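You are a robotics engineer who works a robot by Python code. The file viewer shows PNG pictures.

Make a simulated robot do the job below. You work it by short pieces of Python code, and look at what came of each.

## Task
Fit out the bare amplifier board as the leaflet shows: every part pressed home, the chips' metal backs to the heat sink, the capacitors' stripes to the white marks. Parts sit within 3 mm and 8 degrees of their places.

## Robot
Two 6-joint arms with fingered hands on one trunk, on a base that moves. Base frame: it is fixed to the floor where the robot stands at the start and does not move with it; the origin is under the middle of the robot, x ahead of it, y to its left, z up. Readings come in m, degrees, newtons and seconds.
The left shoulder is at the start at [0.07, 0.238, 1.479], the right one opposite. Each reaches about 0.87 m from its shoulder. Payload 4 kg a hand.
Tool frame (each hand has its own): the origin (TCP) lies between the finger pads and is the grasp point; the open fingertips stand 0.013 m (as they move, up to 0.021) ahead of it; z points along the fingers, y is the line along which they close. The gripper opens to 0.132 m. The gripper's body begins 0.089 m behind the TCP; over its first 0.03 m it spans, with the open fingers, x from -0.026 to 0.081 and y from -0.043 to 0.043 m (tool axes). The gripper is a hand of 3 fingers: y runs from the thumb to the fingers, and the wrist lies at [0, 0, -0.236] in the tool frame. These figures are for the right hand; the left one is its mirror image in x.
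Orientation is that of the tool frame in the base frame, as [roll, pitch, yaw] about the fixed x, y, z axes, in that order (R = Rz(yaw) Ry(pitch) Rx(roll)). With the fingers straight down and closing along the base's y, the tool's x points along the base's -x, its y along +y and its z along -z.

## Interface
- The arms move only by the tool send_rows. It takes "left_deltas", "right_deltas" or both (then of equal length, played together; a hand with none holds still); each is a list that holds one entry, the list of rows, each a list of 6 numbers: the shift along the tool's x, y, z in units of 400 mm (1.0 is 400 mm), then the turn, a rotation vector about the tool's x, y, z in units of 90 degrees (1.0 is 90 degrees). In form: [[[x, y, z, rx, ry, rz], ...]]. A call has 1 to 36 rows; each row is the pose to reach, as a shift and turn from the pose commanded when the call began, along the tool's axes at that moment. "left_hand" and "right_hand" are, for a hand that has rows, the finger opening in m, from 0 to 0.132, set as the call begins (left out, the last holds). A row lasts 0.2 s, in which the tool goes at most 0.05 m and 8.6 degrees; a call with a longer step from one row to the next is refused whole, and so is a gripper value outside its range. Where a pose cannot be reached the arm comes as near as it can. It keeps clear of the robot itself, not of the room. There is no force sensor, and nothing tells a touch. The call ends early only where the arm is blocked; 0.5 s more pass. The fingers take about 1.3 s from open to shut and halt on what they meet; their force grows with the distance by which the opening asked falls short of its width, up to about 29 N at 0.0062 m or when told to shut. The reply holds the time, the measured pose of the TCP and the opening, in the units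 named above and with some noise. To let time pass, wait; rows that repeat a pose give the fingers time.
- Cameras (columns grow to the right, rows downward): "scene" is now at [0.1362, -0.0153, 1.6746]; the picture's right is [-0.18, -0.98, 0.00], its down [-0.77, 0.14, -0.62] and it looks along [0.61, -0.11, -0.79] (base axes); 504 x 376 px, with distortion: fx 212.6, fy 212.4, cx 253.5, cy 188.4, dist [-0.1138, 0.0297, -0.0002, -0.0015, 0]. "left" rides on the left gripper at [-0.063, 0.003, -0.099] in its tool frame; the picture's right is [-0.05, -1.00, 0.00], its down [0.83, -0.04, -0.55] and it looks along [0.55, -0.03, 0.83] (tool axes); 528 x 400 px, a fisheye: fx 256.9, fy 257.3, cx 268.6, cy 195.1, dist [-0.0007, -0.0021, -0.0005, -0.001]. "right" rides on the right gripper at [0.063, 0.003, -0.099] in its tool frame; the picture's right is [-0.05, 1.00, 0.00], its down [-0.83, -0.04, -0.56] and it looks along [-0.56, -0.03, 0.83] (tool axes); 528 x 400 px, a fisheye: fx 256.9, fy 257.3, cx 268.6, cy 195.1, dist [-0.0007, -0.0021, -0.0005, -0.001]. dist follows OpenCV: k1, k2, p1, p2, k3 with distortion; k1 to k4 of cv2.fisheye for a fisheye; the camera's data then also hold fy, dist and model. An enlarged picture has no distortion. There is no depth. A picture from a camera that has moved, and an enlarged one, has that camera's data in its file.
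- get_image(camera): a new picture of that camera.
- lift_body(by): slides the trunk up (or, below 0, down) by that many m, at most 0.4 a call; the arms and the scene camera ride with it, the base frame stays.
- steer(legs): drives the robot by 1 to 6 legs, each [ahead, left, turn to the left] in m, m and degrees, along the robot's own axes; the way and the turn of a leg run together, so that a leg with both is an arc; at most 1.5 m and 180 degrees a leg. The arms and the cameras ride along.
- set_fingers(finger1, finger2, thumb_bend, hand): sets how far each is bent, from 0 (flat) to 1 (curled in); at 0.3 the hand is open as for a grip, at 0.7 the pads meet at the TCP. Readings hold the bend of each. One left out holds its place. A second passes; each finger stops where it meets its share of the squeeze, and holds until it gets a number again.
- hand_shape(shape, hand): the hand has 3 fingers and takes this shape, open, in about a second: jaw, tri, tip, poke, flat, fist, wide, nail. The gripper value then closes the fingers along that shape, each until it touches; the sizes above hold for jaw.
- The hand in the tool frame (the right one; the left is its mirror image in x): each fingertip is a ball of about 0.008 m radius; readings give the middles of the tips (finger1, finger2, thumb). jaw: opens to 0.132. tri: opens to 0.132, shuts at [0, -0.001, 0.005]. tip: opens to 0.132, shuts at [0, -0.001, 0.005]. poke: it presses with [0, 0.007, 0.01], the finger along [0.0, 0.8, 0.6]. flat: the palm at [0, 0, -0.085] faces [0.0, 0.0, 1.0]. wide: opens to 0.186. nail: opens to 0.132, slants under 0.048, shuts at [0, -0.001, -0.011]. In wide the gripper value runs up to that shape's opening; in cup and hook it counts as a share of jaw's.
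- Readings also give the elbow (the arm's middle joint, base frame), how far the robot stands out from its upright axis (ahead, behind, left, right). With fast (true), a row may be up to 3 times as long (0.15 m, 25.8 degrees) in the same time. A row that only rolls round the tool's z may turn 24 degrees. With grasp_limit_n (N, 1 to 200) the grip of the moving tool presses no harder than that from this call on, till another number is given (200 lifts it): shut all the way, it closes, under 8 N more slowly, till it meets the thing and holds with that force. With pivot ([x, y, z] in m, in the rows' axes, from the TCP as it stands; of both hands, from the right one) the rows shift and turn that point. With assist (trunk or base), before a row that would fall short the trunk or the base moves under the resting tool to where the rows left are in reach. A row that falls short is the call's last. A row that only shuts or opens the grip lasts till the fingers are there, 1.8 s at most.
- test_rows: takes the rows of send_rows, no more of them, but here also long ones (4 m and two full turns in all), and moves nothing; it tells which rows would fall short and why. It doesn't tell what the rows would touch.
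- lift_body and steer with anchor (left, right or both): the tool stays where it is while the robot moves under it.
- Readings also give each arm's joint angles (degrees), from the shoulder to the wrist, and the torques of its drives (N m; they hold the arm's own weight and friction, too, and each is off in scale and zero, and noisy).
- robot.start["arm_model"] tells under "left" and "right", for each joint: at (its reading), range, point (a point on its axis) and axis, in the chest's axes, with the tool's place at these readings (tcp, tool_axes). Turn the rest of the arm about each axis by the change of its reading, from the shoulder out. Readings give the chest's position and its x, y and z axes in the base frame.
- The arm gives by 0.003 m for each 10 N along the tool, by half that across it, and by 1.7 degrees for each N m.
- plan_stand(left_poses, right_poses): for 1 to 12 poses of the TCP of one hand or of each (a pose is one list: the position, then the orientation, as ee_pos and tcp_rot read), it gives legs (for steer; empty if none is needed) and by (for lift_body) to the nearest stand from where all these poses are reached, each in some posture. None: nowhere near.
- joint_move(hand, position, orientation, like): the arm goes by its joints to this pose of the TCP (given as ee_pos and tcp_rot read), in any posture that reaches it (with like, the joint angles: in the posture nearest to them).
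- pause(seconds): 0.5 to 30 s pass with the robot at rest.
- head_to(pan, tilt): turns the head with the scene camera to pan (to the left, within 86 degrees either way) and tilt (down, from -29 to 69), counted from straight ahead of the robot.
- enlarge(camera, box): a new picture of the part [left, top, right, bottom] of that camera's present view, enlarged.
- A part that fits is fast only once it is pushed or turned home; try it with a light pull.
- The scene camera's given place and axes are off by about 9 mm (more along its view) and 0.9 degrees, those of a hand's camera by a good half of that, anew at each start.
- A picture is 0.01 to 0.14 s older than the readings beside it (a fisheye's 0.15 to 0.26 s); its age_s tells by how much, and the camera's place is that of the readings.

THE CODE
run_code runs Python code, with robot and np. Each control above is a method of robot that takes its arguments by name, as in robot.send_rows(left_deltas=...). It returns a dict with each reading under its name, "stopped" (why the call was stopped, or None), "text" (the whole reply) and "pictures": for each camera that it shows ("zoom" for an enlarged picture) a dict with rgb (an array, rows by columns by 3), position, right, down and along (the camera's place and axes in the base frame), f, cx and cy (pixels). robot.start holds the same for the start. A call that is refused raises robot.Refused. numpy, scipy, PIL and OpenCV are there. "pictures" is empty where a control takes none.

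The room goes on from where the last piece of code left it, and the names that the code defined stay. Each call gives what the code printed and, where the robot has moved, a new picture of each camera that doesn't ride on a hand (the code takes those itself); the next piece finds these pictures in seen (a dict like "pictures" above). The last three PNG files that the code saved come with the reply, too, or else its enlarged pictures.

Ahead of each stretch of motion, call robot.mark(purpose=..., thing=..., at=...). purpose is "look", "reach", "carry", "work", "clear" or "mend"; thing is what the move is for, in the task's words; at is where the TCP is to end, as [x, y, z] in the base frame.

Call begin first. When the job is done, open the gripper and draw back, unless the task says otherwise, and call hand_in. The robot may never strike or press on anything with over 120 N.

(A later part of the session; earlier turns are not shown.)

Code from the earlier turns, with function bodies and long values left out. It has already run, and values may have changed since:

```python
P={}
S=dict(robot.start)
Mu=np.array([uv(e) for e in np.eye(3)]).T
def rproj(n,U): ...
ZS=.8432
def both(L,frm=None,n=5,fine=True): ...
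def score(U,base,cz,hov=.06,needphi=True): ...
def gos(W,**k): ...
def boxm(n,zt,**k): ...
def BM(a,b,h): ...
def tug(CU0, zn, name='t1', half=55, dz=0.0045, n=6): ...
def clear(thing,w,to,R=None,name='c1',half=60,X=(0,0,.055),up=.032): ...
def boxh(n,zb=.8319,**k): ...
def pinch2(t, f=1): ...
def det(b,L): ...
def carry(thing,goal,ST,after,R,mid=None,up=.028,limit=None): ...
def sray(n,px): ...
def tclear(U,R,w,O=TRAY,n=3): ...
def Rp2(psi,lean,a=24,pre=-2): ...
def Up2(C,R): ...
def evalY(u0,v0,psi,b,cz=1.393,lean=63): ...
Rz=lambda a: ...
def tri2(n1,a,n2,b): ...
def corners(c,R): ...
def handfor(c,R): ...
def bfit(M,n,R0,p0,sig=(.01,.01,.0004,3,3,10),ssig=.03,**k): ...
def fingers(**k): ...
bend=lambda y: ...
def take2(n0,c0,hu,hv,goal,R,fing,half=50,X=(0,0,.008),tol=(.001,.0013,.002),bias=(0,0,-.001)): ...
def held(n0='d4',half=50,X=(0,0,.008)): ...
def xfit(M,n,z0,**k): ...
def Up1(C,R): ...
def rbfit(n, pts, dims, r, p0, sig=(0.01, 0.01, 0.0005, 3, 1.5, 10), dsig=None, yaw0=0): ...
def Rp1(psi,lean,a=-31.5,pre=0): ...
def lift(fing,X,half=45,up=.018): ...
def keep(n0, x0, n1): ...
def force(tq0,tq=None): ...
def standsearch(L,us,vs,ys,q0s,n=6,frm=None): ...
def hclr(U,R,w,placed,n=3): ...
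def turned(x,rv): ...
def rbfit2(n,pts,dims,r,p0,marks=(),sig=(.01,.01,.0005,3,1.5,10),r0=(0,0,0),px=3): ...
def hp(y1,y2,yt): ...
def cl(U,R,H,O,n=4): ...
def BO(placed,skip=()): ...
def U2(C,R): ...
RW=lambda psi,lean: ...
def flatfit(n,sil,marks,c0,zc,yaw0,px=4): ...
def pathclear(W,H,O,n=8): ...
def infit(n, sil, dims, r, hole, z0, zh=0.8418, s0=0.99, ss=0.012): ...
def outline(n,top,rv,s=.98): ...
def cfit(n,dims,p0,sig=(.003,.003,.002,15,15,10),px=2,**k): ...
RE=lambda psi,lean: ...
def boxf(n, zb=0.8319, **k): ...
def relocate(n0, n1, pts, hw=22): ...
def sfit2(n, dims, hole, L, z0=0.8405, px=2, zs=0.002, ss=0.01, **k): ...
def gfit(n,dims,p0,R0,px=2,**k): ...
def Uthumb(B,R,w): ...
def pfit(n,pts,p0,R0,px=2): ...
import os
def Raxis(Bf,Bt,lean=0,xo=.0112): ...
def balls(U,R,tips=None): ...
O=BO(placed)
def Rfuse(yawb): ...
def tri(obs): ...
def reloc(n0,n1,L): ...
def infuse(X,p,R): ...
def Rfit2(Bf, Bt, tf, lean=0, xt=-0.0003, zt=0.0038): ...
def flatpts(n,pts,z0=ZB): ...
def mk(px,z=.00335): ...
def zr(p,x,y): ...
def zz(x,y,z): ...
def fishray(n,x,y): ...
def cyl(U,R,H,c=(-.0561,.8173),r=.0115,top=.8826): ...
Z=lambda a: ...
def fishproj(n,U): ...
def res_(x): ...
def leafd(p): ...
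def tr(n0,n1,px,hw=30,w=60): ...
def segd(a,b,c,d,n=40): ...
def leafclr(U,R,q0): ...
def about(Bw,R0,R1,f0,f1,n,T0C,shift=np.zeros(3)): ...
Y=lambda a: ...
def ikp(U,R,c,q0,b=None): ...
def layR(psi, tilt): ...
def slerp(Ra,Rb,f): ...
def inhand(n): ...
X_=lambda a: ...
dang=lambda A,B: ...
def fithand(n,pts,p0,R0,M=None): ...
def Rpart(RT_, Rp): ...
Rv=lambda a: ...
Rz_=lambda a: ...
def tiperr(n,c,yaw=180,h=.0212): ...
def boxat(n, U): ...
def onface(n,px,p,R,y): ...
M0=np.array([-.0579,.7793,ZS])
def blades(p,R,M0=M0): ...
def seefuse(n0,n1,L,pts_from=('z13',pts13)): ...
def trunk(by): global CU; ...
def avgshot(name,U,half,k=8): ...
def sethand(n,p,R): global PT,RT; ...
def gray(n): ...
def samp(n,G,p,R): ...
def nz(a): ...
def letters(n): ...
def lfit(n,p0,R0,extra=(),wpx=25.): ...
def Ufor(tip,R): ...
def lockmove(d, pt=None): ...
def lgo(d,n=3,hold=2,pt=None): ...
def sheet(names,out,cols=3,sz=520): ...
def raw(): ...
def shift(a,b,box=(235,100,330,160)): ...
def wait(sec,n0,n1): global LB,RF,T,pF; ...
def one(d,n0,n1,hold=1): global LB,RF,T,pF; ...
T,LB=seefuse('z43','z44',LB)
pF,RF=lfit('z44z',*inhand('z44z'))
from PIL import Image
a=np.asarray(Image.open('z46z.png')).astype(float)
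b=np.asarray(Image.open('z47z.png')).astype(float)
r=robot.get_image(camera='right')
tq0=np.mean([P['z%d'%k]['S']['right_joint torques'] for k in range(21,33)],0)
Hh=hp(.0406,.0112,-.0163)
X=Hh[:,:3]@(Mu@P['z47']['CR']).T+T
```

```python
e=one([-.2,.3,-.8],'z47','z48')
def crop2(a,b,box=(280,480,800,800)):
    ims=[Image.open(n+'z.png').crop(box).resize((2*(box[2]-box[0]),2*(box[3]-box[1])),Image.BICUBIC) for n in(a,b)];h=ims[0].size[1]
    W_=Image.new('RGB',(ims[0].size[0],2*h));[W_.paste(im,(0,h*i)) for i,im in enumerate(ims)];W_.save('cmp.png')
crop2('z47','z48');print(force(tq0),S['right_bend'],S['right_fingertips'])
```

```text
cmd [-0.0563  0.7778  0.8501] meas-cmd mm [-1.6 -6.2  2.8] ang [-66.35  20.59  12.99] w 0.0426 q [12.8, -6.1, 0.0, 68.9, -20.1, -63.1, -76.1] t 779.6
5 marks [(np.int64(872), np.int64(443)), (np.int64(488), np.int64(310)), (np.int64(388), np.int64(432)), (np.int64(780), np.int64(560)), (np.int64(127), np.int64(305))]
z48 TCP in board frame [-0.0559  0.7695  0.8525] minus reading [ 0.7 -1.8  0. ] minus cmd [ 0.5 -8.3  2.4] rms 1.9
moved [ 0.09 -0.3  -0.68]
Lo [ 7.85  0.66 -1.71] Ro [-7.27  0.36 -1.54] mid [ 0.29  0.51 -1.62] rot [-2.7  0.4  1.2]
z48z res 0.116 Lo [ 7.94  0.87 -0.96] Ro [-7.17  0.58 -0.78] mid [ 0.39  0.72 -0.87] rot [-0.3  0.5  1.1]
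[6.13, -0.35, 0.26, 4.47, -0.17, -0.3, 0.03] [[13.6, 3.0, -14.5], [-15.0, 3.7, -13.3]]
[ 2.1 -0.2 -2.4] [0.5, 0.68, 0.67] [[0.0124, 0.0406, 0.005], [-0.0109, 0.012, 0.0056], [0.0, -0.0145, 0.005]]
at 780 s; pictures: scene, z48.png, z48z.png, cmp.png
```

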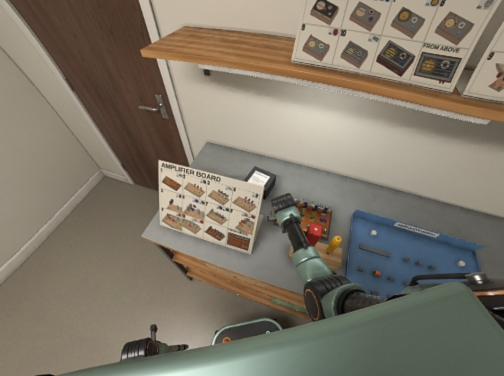

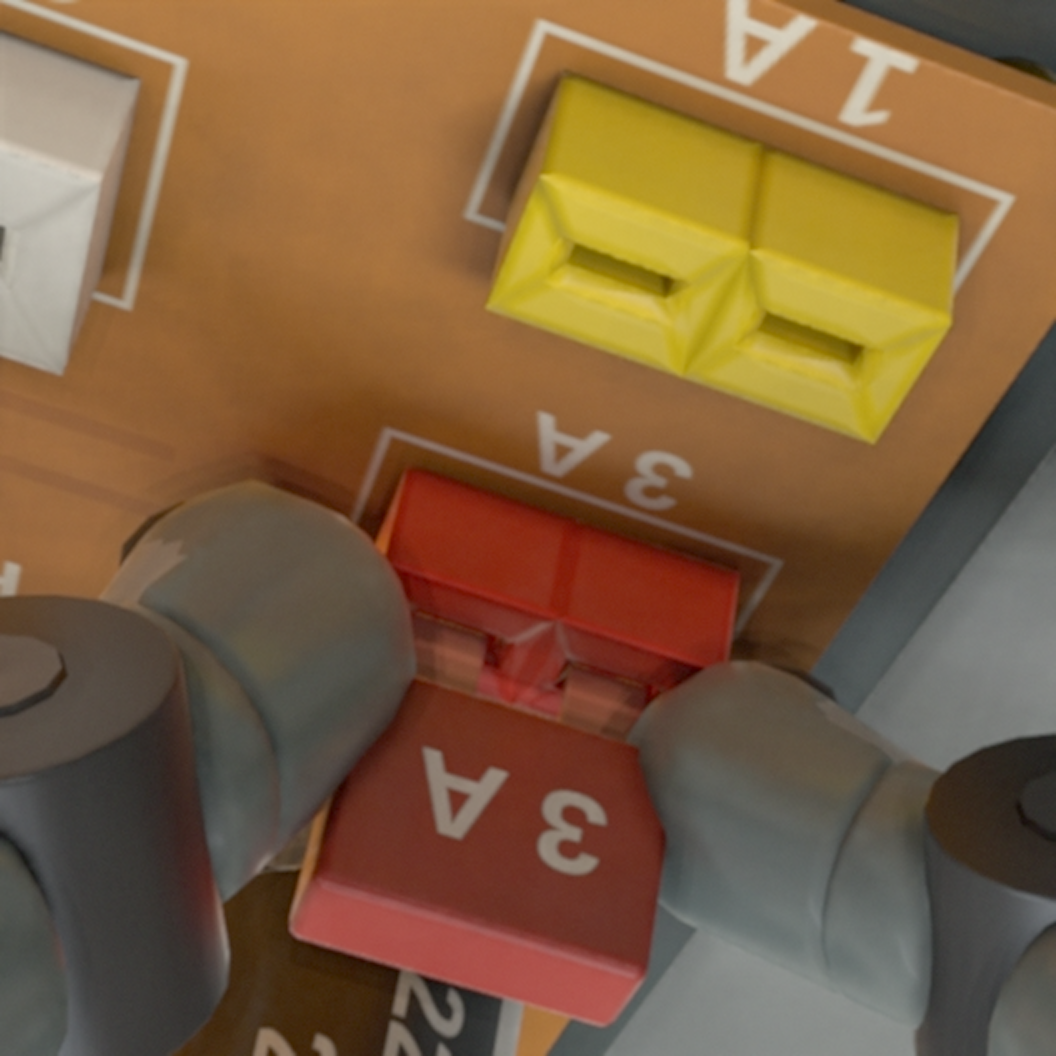

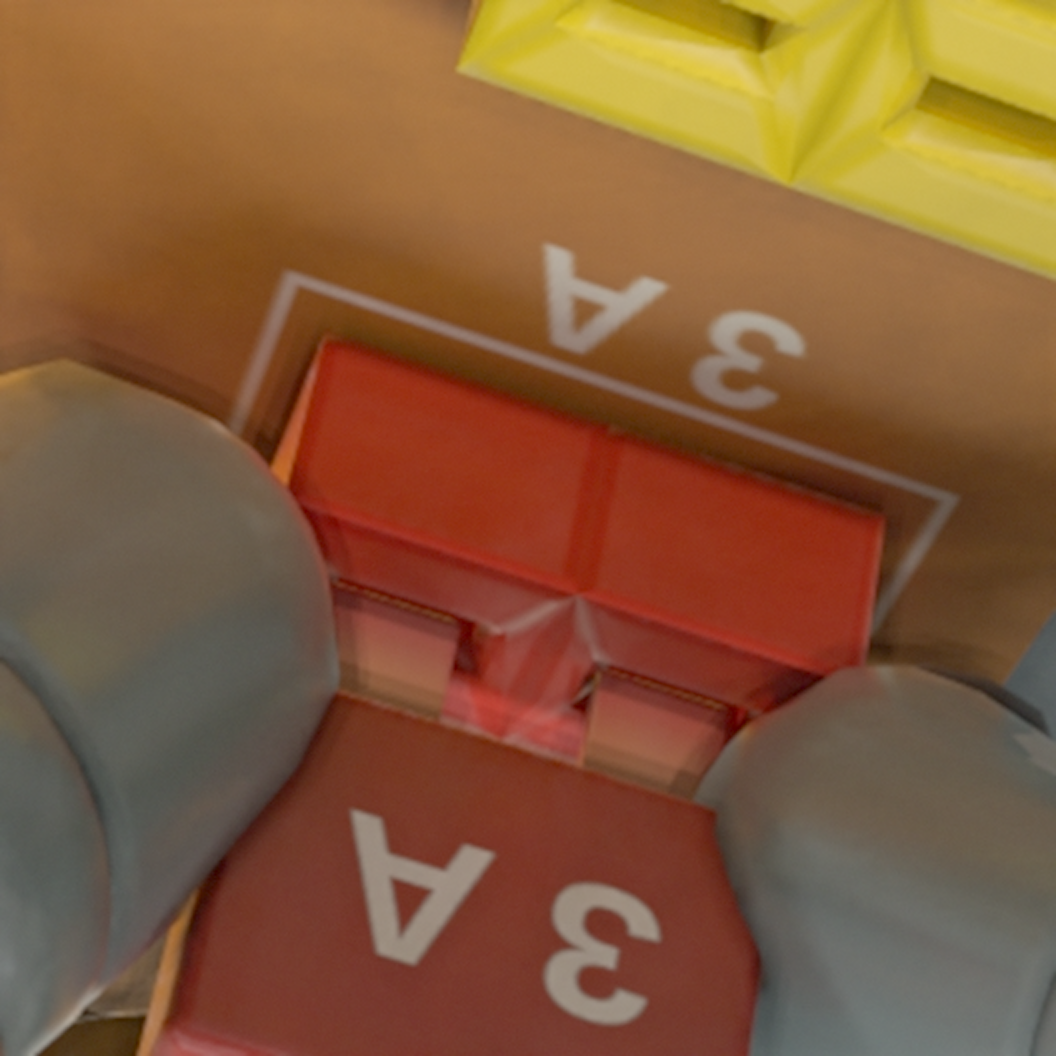

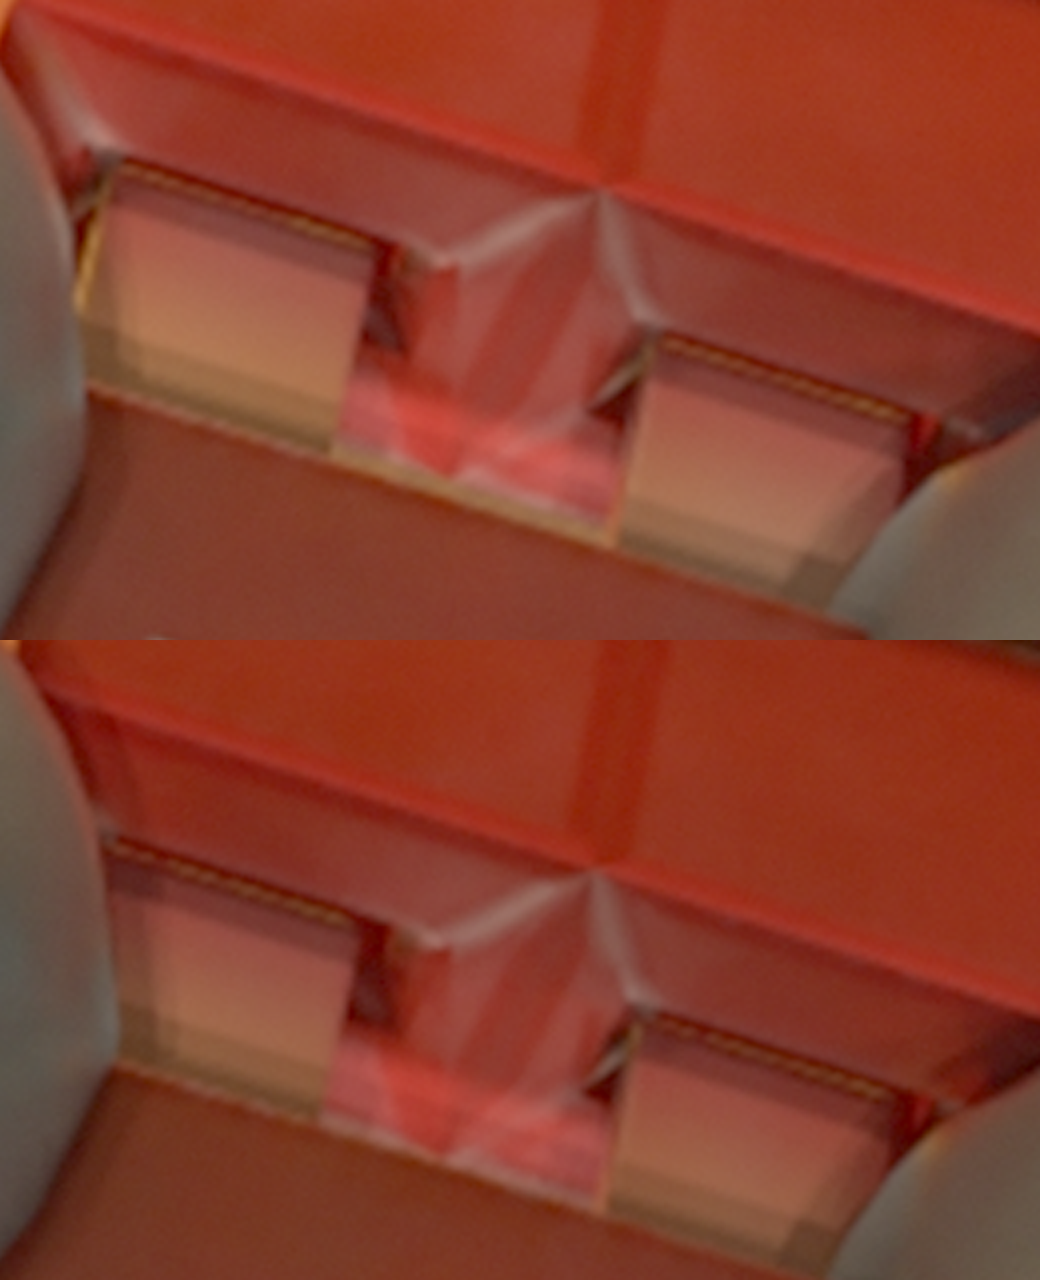

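```python
import cv2
def rectz(n,c,z,hu=11,hv=4.5,k=48):
    us=np.arange(-hu,hu,1/k);vs=np.arange(hv,-hv,-1/k);UU,VV=np.meshgrid(us,vs)
    X=np.stack([c[0]+UU/1000,c[1]+VV/1000,np.full_like(UU,z)],-1).reshape(-1,3)
    px=rproj(n,X-P[n]['T']).reshape(*UU.shape,2).astype('float32')
    im=np.asarray(Image.open(n+'.png').convert('RGB'));o=cv2.remap(im,px[...,0],px[...,1],cv2.INTER_CUBIC)
    for u in range(-10,11): cv2.line(o,(int((u+hu)*k),0),(int((u+hu)*k),14 if u%5 else 30),(255,255,255),1)
    for v in range(-4,5): cv2.line(o,(0,int((hv-v)*k)),(14 if v else 30,int((hv-v)*k)),(255,255,255),1)
    cv2.putText(o,n,(40,50),0,1,(255,255,255),2);return o
Image.fromarray(np.vstack([rectz(n,M0,ZS,hv=3.5) for n in('z44z','z45z','z46z','z48z')])).save('cmp.png')
c=P['z48']['T']+Mu@P['z48']['CR']@np.array([.063,.003,-.099]);d=M0-c;print(d,np.degrees(np.arctan2(d[1],-d[2])),d[0]/d[1])
```

```text
[-0.0228  0.103  -0.0775] 53.04070331483103 -0.22090670704038123
at 780 s; pictures: cmp.png
```

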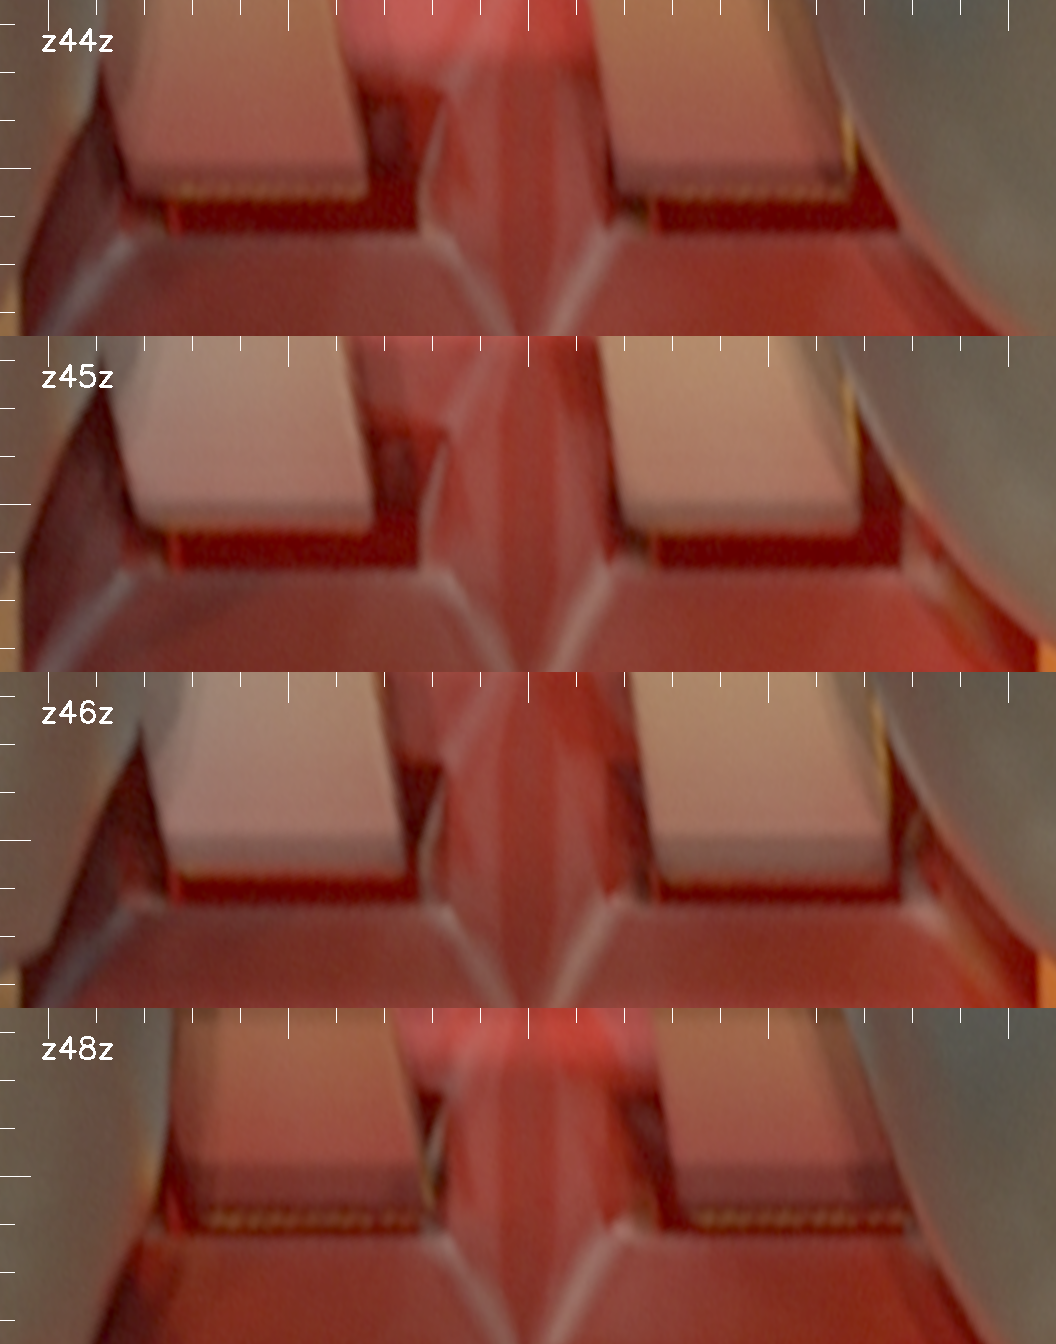

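```python
def two(d,n0,n1):
    e=one(d,n0,n1);print('F',force(tq0),S['right_bend'])
    Image.fromarray(np.vstack([rectz(n+'z',M0,ZS,hv=4) for n in(n0,n1)])).save('cmp.png');os.remove(n1+'.png');return e
e=two([-.6,0,0],'z48','z49')
```

```text
cmd [-0.0569  0.7778  0.8501] meas-cmd mm [-1.  -6.6  2.4] ang [-66.35  20.55  12.95] w 0.0429 q [12.8, -6.1, 0.0, 68.8, -20.0, -63.0, -76.1] t 780.4
5 marks [(np.int64(866), np.int64(444)), (np.int64(481), np.int64(311)), (np.int64(382), np.int64(433)), (np.int64(775), np.int64(561)), (np.int64(121), np.int64(306))]
z49 TCP in board frame [-0.0562  0.7695  0.8523] minus reading [ 0.4 -1.4  0.2] minus cmd [ 0.8 -8.3  2.2] rms 2.0
moved [-0.31 -0.03 -0.19]
Lo [ 7.63  0.83 -1.15] Ro [-7.48  0.53 -0.98] mid [ 0.08  0.68 -1.07] rot [-0.3  0.5  1.1]
z49z res 0.112 Lo [ 7.93  0.92 -0.96] Ro [-7.19  0.63 -0.85] mid [ 0.37  0.77 -0.91] rot [-0.3  0.2  1.1]
[6.13, -0.08, 0.26, 4.73, -0.2, -0.39, 0.03] [[13.9, 3.1, -14.6], [-16.0, 3.2, -11.7]]
F [ 2.9 -0.8 -1.2] [0.5, 0.68, 0.67]
at 780 s; pictures: scene, z49z.png, cmp.png
```

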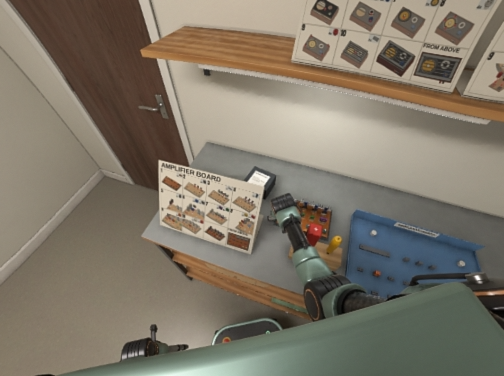

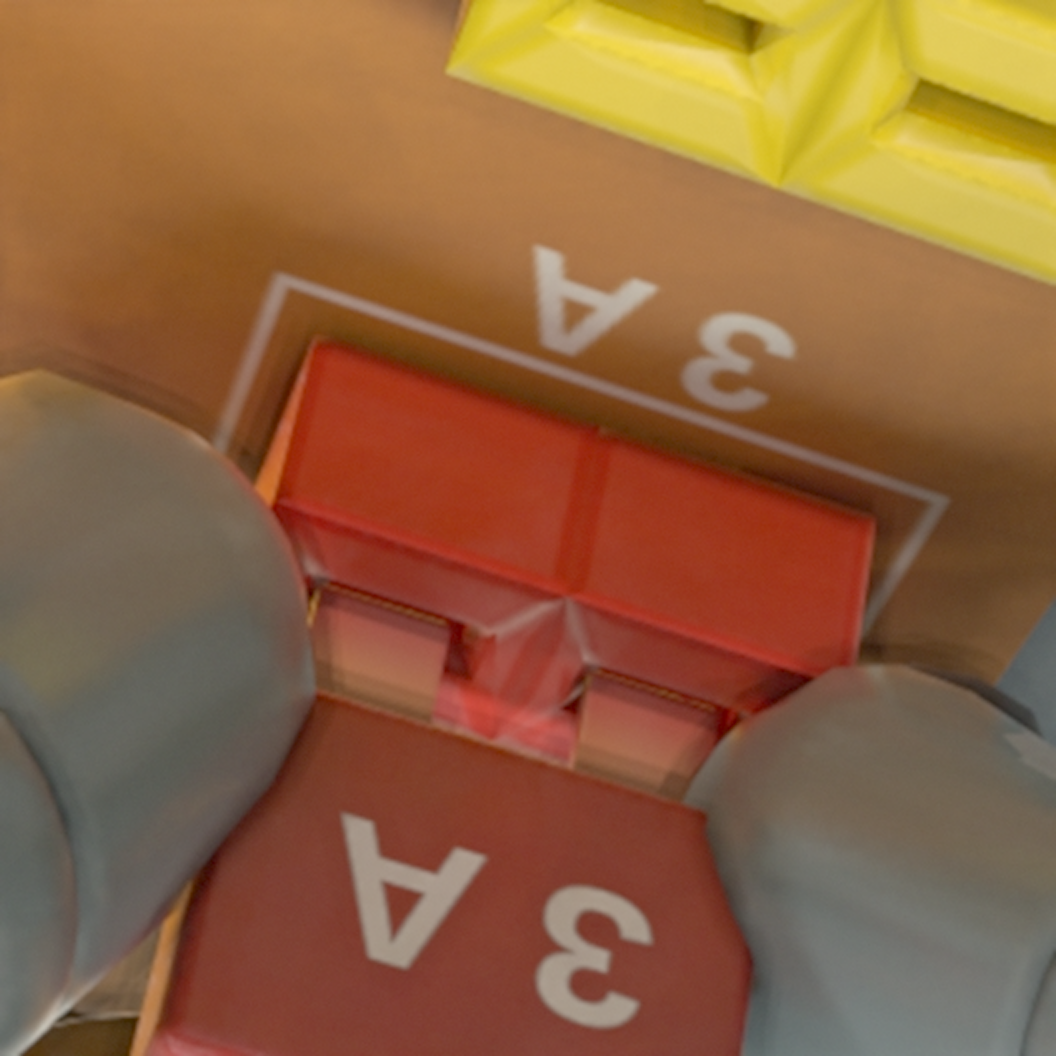

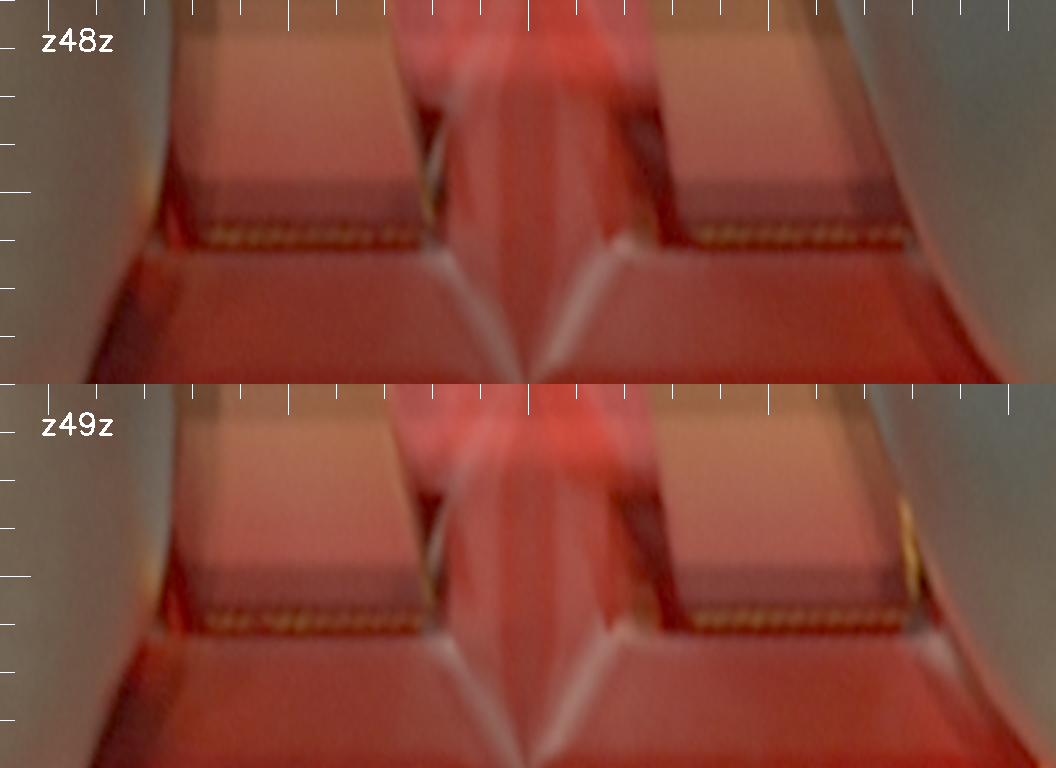

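```python
e=two([-.6,0,.2],'z49','z50')
```

```text
cmd [-0.0575  0.7778  0.8503] meas-cmd mm [-0.2 -6.6  2.3] ang [-66.35  20.55  12.94] w 0.0434 q [12.8, -6.1, 0.0, 68.9, -20.0, -63.1, -76.1] t 781.1
5 marks [(np.int64(874), np.int64(443)), (np.int64(490), np.int64(310)), (np.int64(390), np.int64(432)), (np.int64(782), np.int64(560)), (np.int64(130), np.int64(305))]
z50 TCP in board frame [-0.0557  0.7695  0.8526] minus reading [ 0.7 -1.4  0.4] minus cmd [ 1.8 -8.3  2.3] rms 2.0
moved [0.43 0.01 0.27]
Lo [ 8.36  0.92 -0.69] Ro [-6.75  0.64 -0.59] mid [ 0.81  0.78 -0.64] rot [-0.4  0.2  1.1]
z50z res 0.114 Lo [ 7.92  0.88 -0.85] Ro [-7.19  0.6  -0.9 ] mid [ 0.36  0.74 -0.88] rot [ 0.5 -0.4  1.1]
[6.5, -0.54, 0.26, 4.55, -0.33, -0.33, 0.04] [[13.4, 3.0, -14.2], [-16.6, 3.1, -11.6]]
F [ 1.9 -0.2 -1.9] [0.5, 0.67, 0.65]
at 781 s; pictures: scene, z50z.png, cmp.png
```

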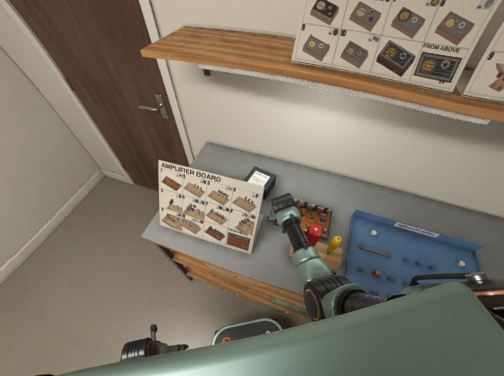

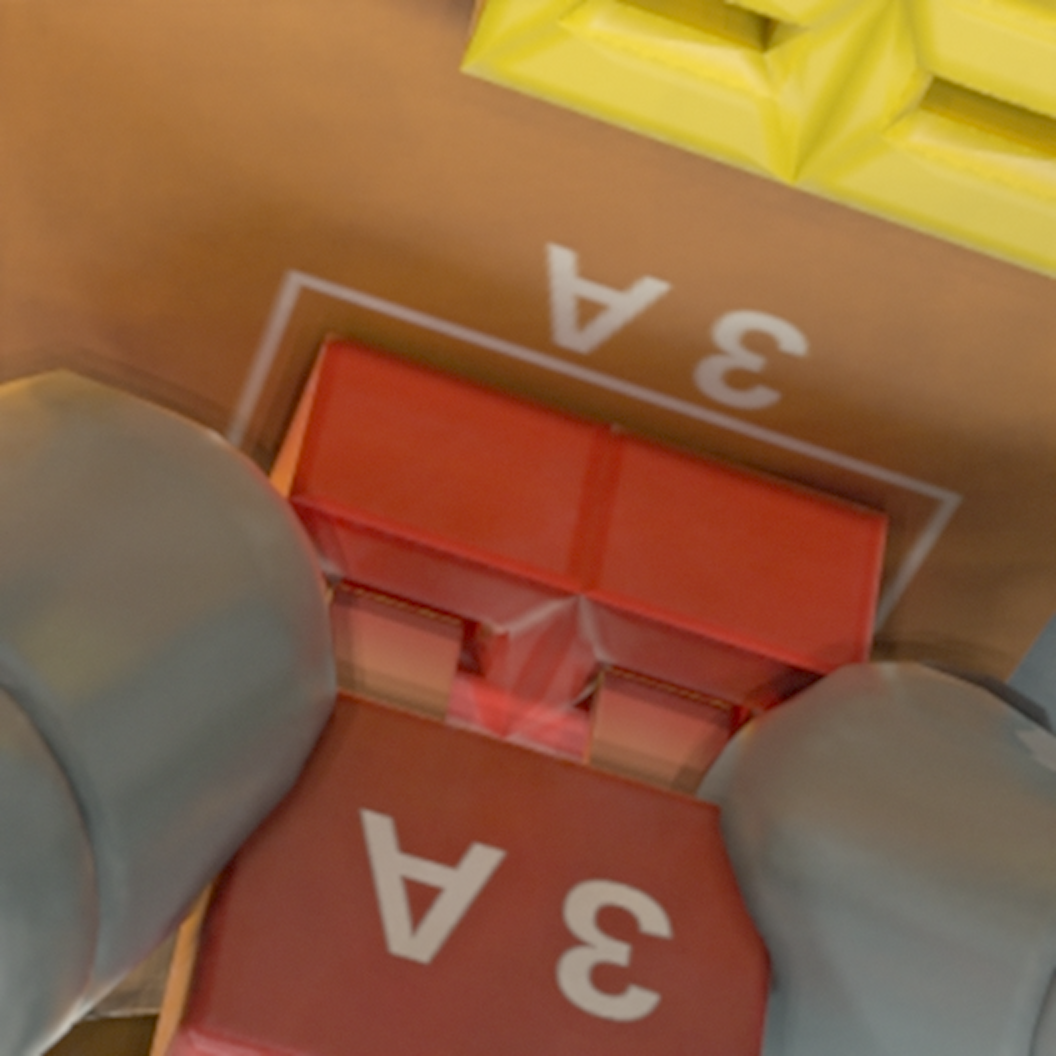

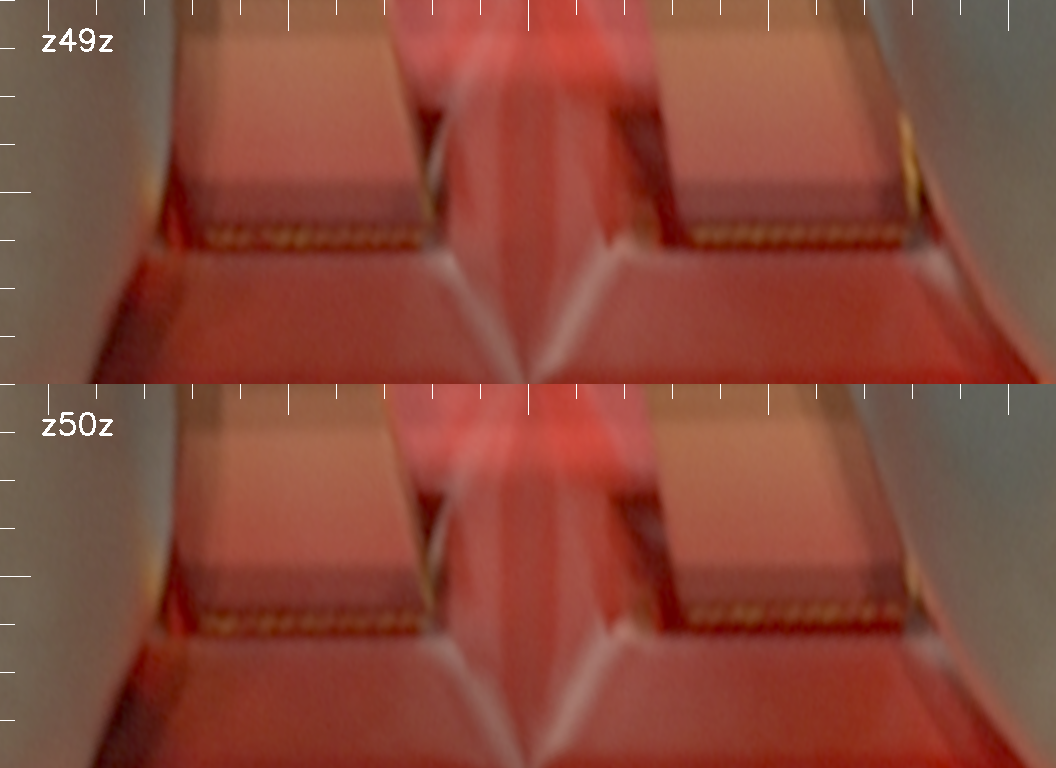

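```python
def fing(n0,n1,**k):
    global T,LB,pF,RF
    fingers(**k)
    Tp=T.copy();T,LB=seefuse(n0,n1,LB);print('moved',((T-Tp)*1000).round(2))
    pF,RF=lfit(n1+'z',*inhand(n1+'z'));e=blades(pF,RF);sethand(n1+'z',pF,RF);print(S['right_joint torques'],'F',force(tq0))
    Image.fromarray(np.vstack([rectz(n+'z',M0,ZS,hv=4) for n in(n0,n1)])).save('cmp.png');os.remove(n1+'.png');return e
e=fing('z50','z51',finger2=.680)
```

```text
tips [[0.0124, 0.0406, 0.005], [-0.0109, 0.012, 0.0056], [-0.0007, -0.0162, 0.0035]] [0.5, 0.67, 0.66] w 0.0429 t 782.4
5 marks [(np.int64(874), np.int64(446)), (np.int64(489), np.int64(313)), (np.int64(390), np.int64(435)), (np.int64(782), np.int64(563)), (np.int64(130), np.int64(308))]
z51 TCP in board frame [-0.0557  0.7694  0.8525] minus reading [ 0.6 -1.4  0.2] minus cmd [ 1.8 -8.4  2.2] rms 1.9
moved [ 0.03 -0.08 -0.14]
z51z res 0.122 Lo [ 7.92  0.78 -0.75] Ro [-7.19  0.5  -0.8 ] mid [ 0.37  0.64 -0.78] rot [ 1.2 -0.4  1.1]
[6.44, -0.75, 0.2, 4.61, -0.25, -0.25, 0.04] F [ 1.6 -0.4 -1.9]
at 782 s; pictures: scene, z51z.png, cmp.png
```

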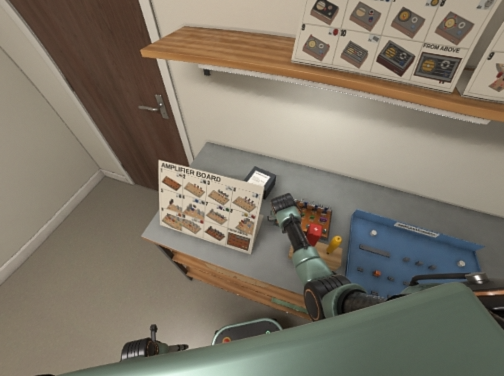

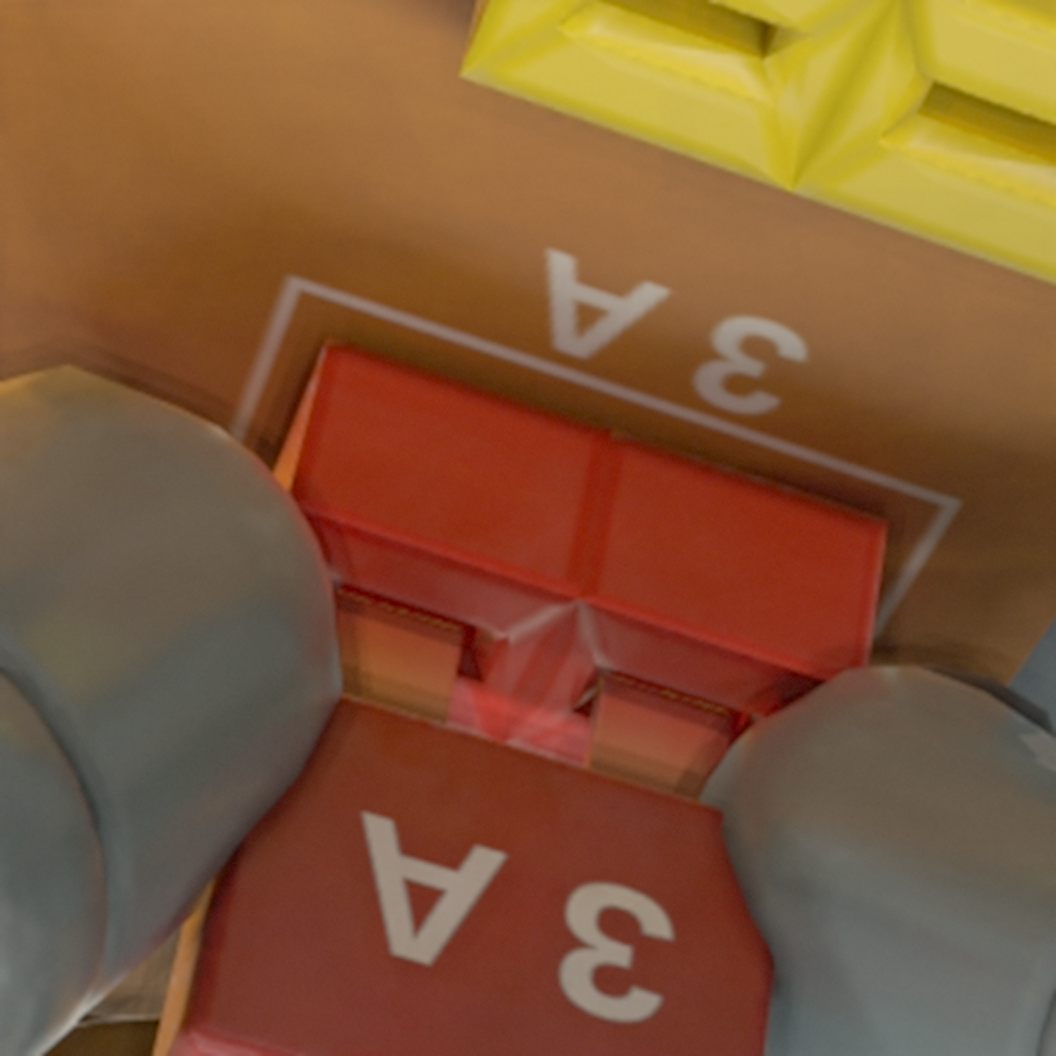

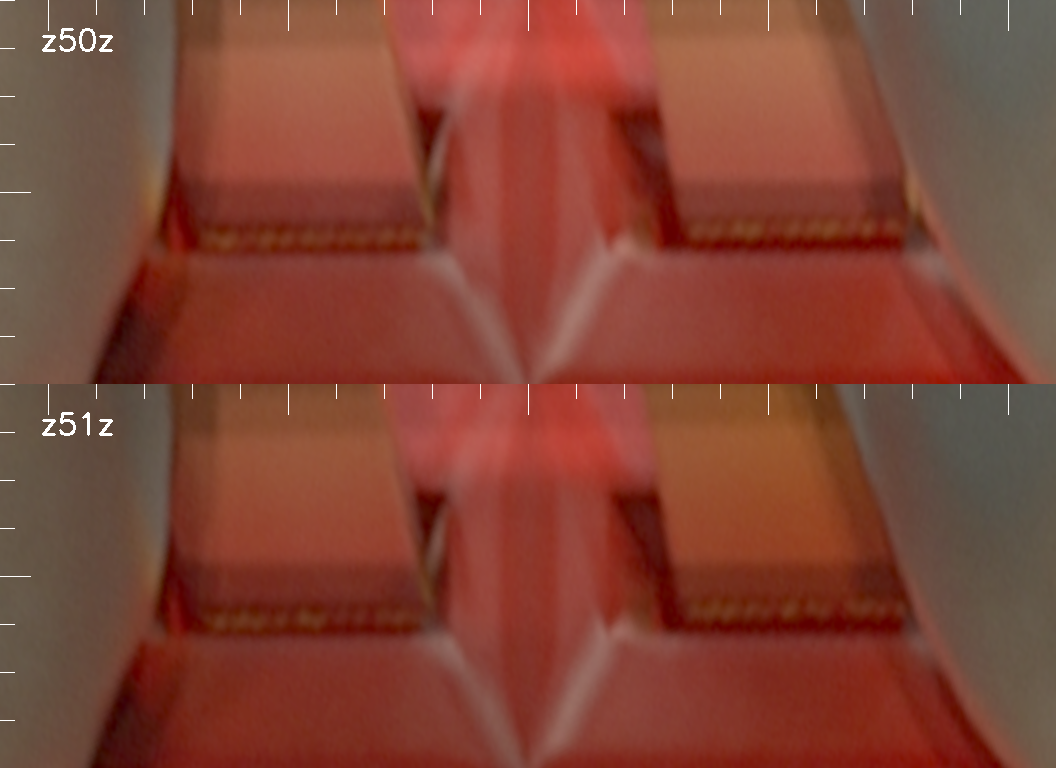

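```python
e=fing('z51','z52',finger2=.671)
```

```text
tips [[0.0124, 0.0406, 0.005], [-0.0119, 0.012, 0.0067], [-0.0007, -0.0162, 0.0035]] [0.5, 0.67, 0.66] w 0.0429 t 783.7
5 marks [(np.int64(880), np.int64(459)), (np.int64(495), np.int64(325)), (np.int64(394), np.int64(446)), (np.int64(786), np.int64(574)), (np.int64(134), np.int64(319))]
z52 TCP in board frame [-0.0553  0.7693  0.8519] minus reading [ 0.8 -1.1 -0.5] minus cmd [ 2.2 -8.5  1.6] rms 1.9
moved [ 0.42 -0.14 -0.58]
z52z res 0.101 Lo [ 7.95  0.65 -0.75] Ro [-7.16  0.41 -0.71] mid [ 0.4   0.53 -0.73] rot [4.7 0.  0.9]
[7.48, -1.51, 0.25, 5.51, -0.24, 0.05, 0.02] F [ 0.7 -1.   0.5]
at 784 s; pictures: scene, z52z.png, cmp.png
```

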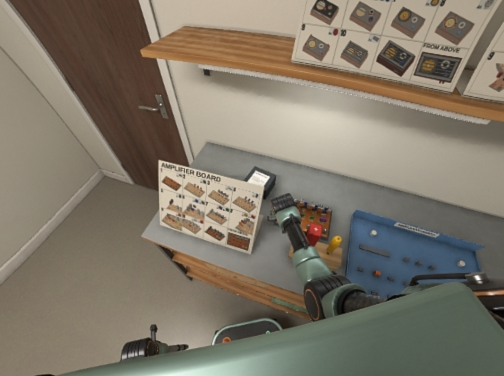

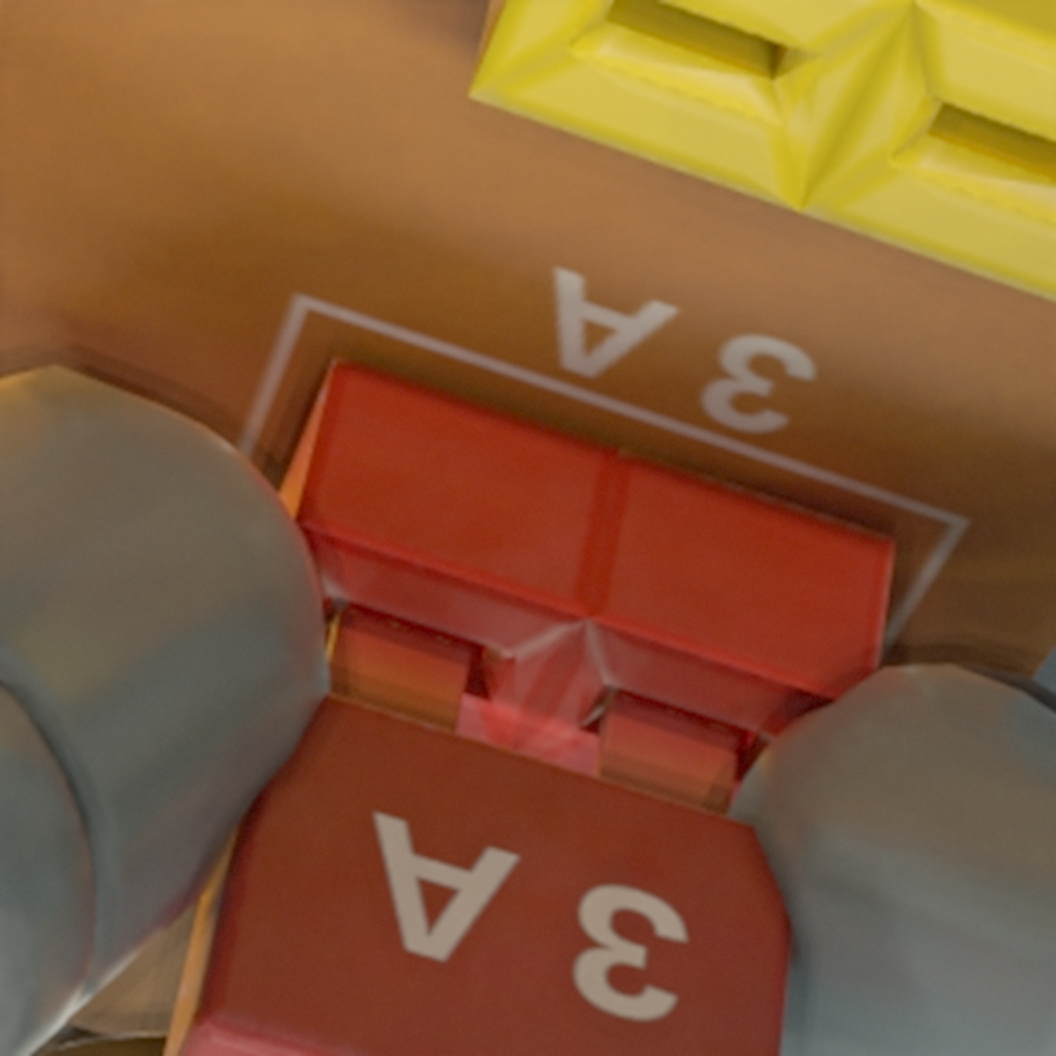

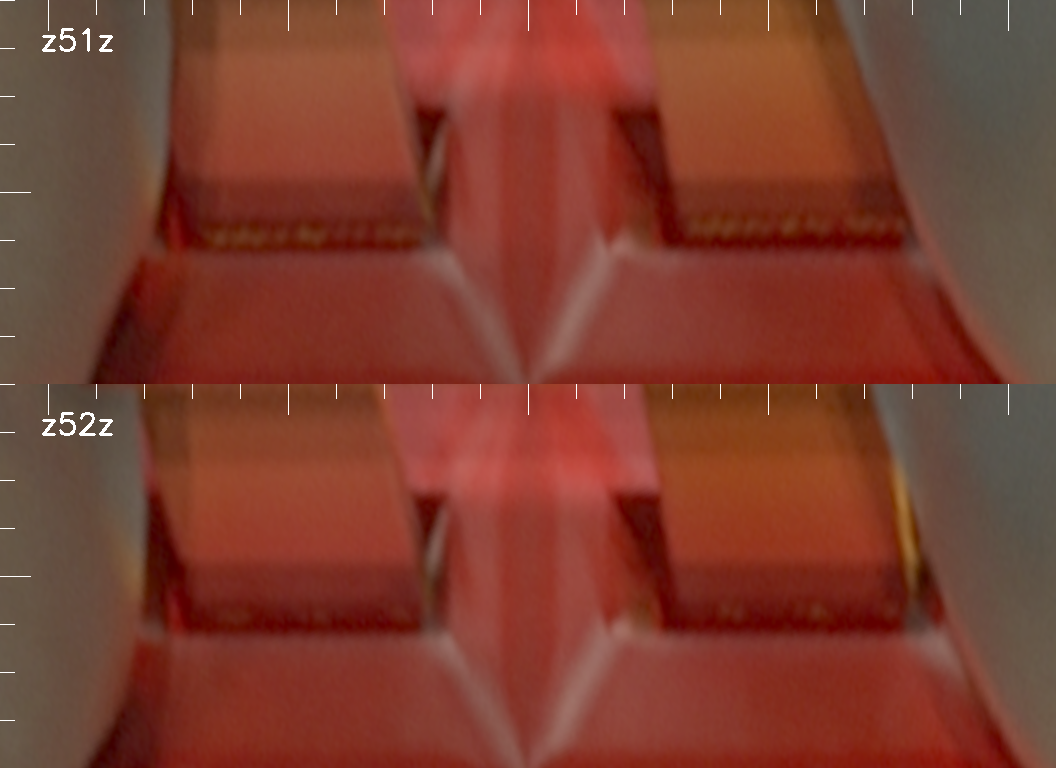

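```python
e=two([0,1.6,-.1],'z52','z53')
```

```text
cmd [-0.0575  0.7794  0.8502] meas-cmd mm [ 0.1 -7.7  1.4] ang [-66.29  20.48  12.84] w 0.0423 q [13.0, -6.1, 0.0, 68.6, -20.0, -63.1, -76.1] t 784.6
5 marks [(np.int64(889), np.int64(443)), (np.int64(501), np.int64(308)), (np.int64(399), np.int64(432)), (np.int64(793), np.int64(562)), (np.int64(137), np.int64(303))]
z53 TCP in board frame [-0.0554  0.7706  0.8518] minus reading [ 0.8 -0.9  0.6] minus cmd [ 2.2 -8.9  1.6] rms 1.9
moved [-0.07  1.29 -0.05]
Lo [ 7.88  1.93 -0.81] Ro [-7.23  1.68 -0.77] mid [ 0.32  1.81 -0.79] rot [ 4.6 -0.   1. ]
z53z res 0.101 Lo [ 7.87  1.05 -0.77] Ro [-7.24  0.73 -0.82] mid [ 0.32  0.89 -0.8 ] rot [-1.5 -0.4  1.2]
[8.18, -1.11, 0.23, 5.81, -0.08, 0.46, 0.04] [[13.5, 1.6, -13.8], [-16.1, 2.7, -13.6]]
F [ 0.1  1.1 -0.6] [0.5, 0.67, 0.66]
at 785 s; pictures: scene, z53z.png, cmp.png
```

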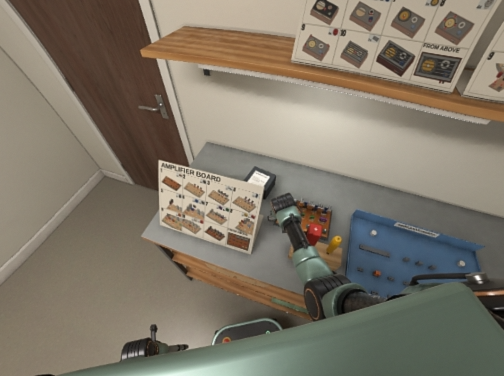

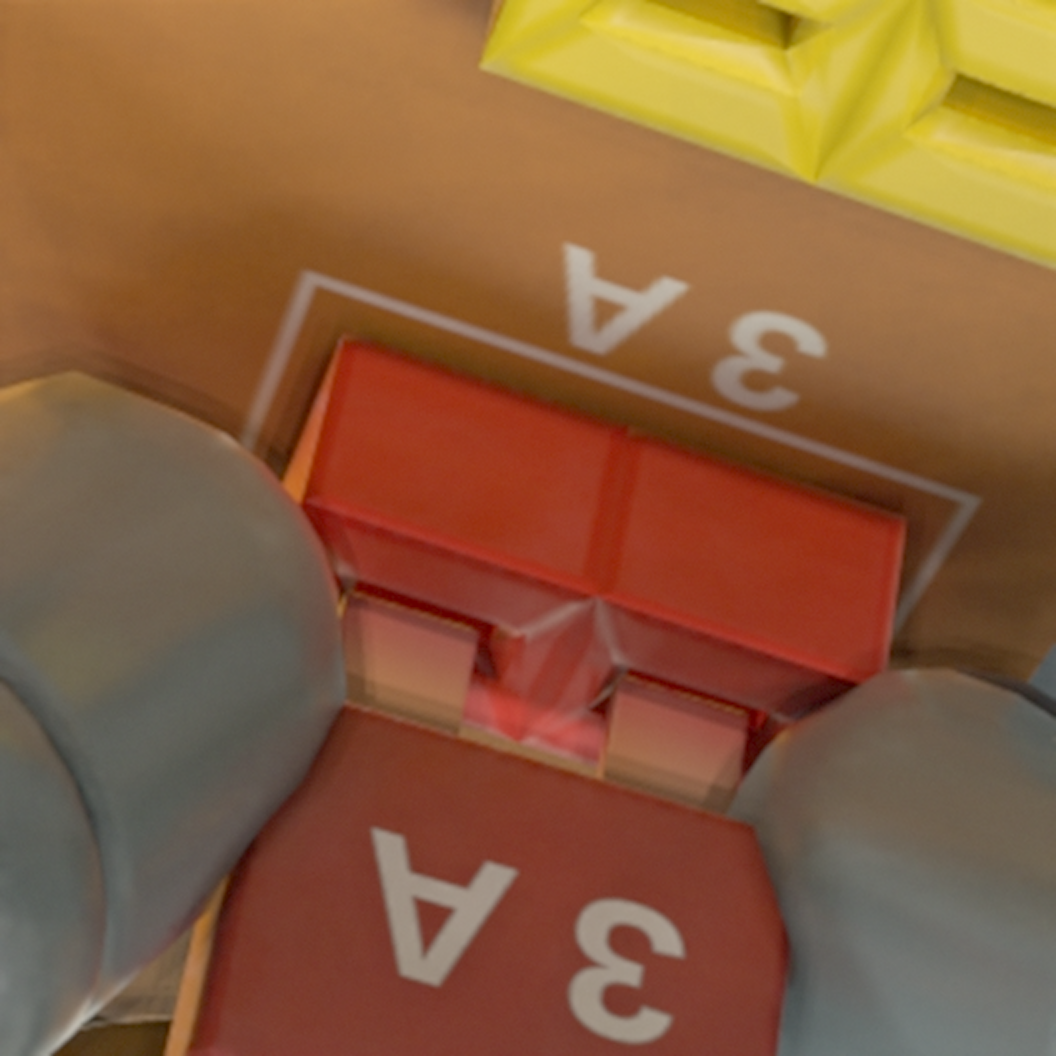

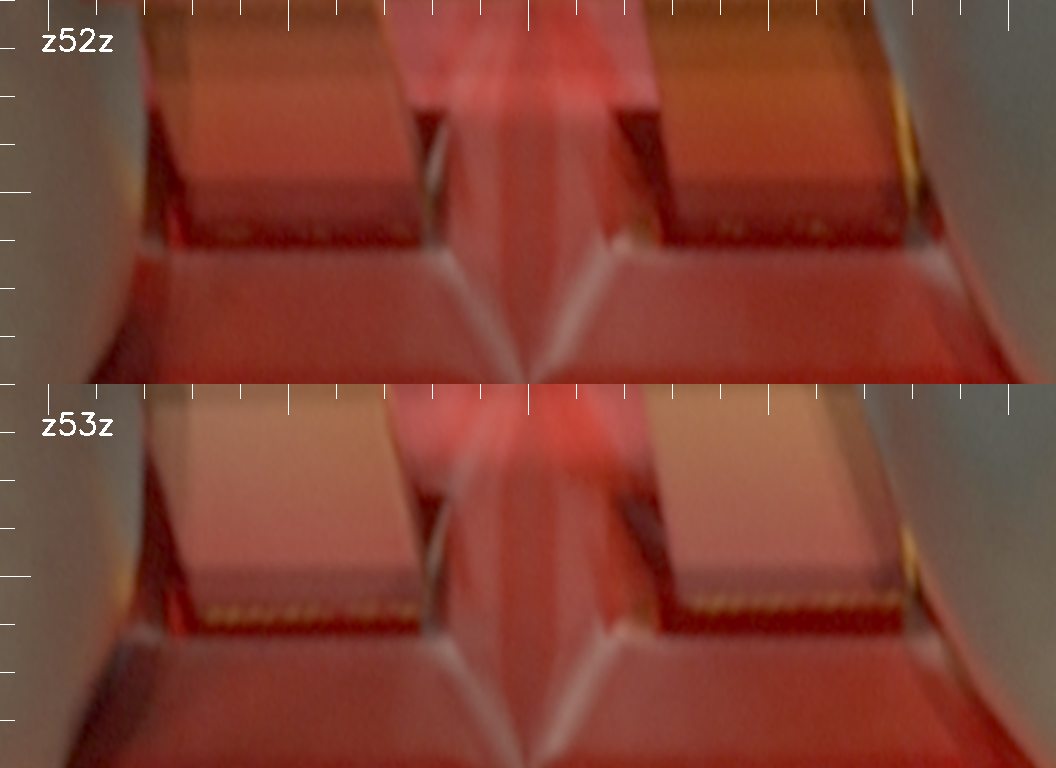

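```python
e=fing('z53','z54',finger2=.668,thumb_bend=.665)
```

```text
tips [[0.0124, 0.0406, 0.005], [-0.0122, 0.0149, 0.0056], [-0.0003, -0.0157, 0.0046]] [0.5, 0.66, 0.66] w 0.0432 t 785.5
5 marks [(np.int64(889), np.int64(439)), (np.int64(500), np.int64(303)), (np.int64(398), np.int64(428)), (np.int64(793), np.int64(558)), (np.int64(136), np.int64(299))]
z54 TCP in board frame [-0.0555  0.7708  0.8519] minus reading [ 0.9 -0.8  0.8] minus cmd [ 2.  -8.6  1.7] rms 2.0
moved [-0.12  0.26  0.03]
z54z res 0.387 Lo [ 8.04  0.87 -0.36] Ro [-7.07  0.6  -0.5 ] mid [ 0.48  0.74 -0.43] rot [-5.5 -0.8  1. ]
[8.1, -1.74, 0.23, 5.7, -0.11, 0.35, 0.04] F [-0.4  0.2 -0.2]
at 786 s; pictures: scene, z54z.png, cmp.png
```

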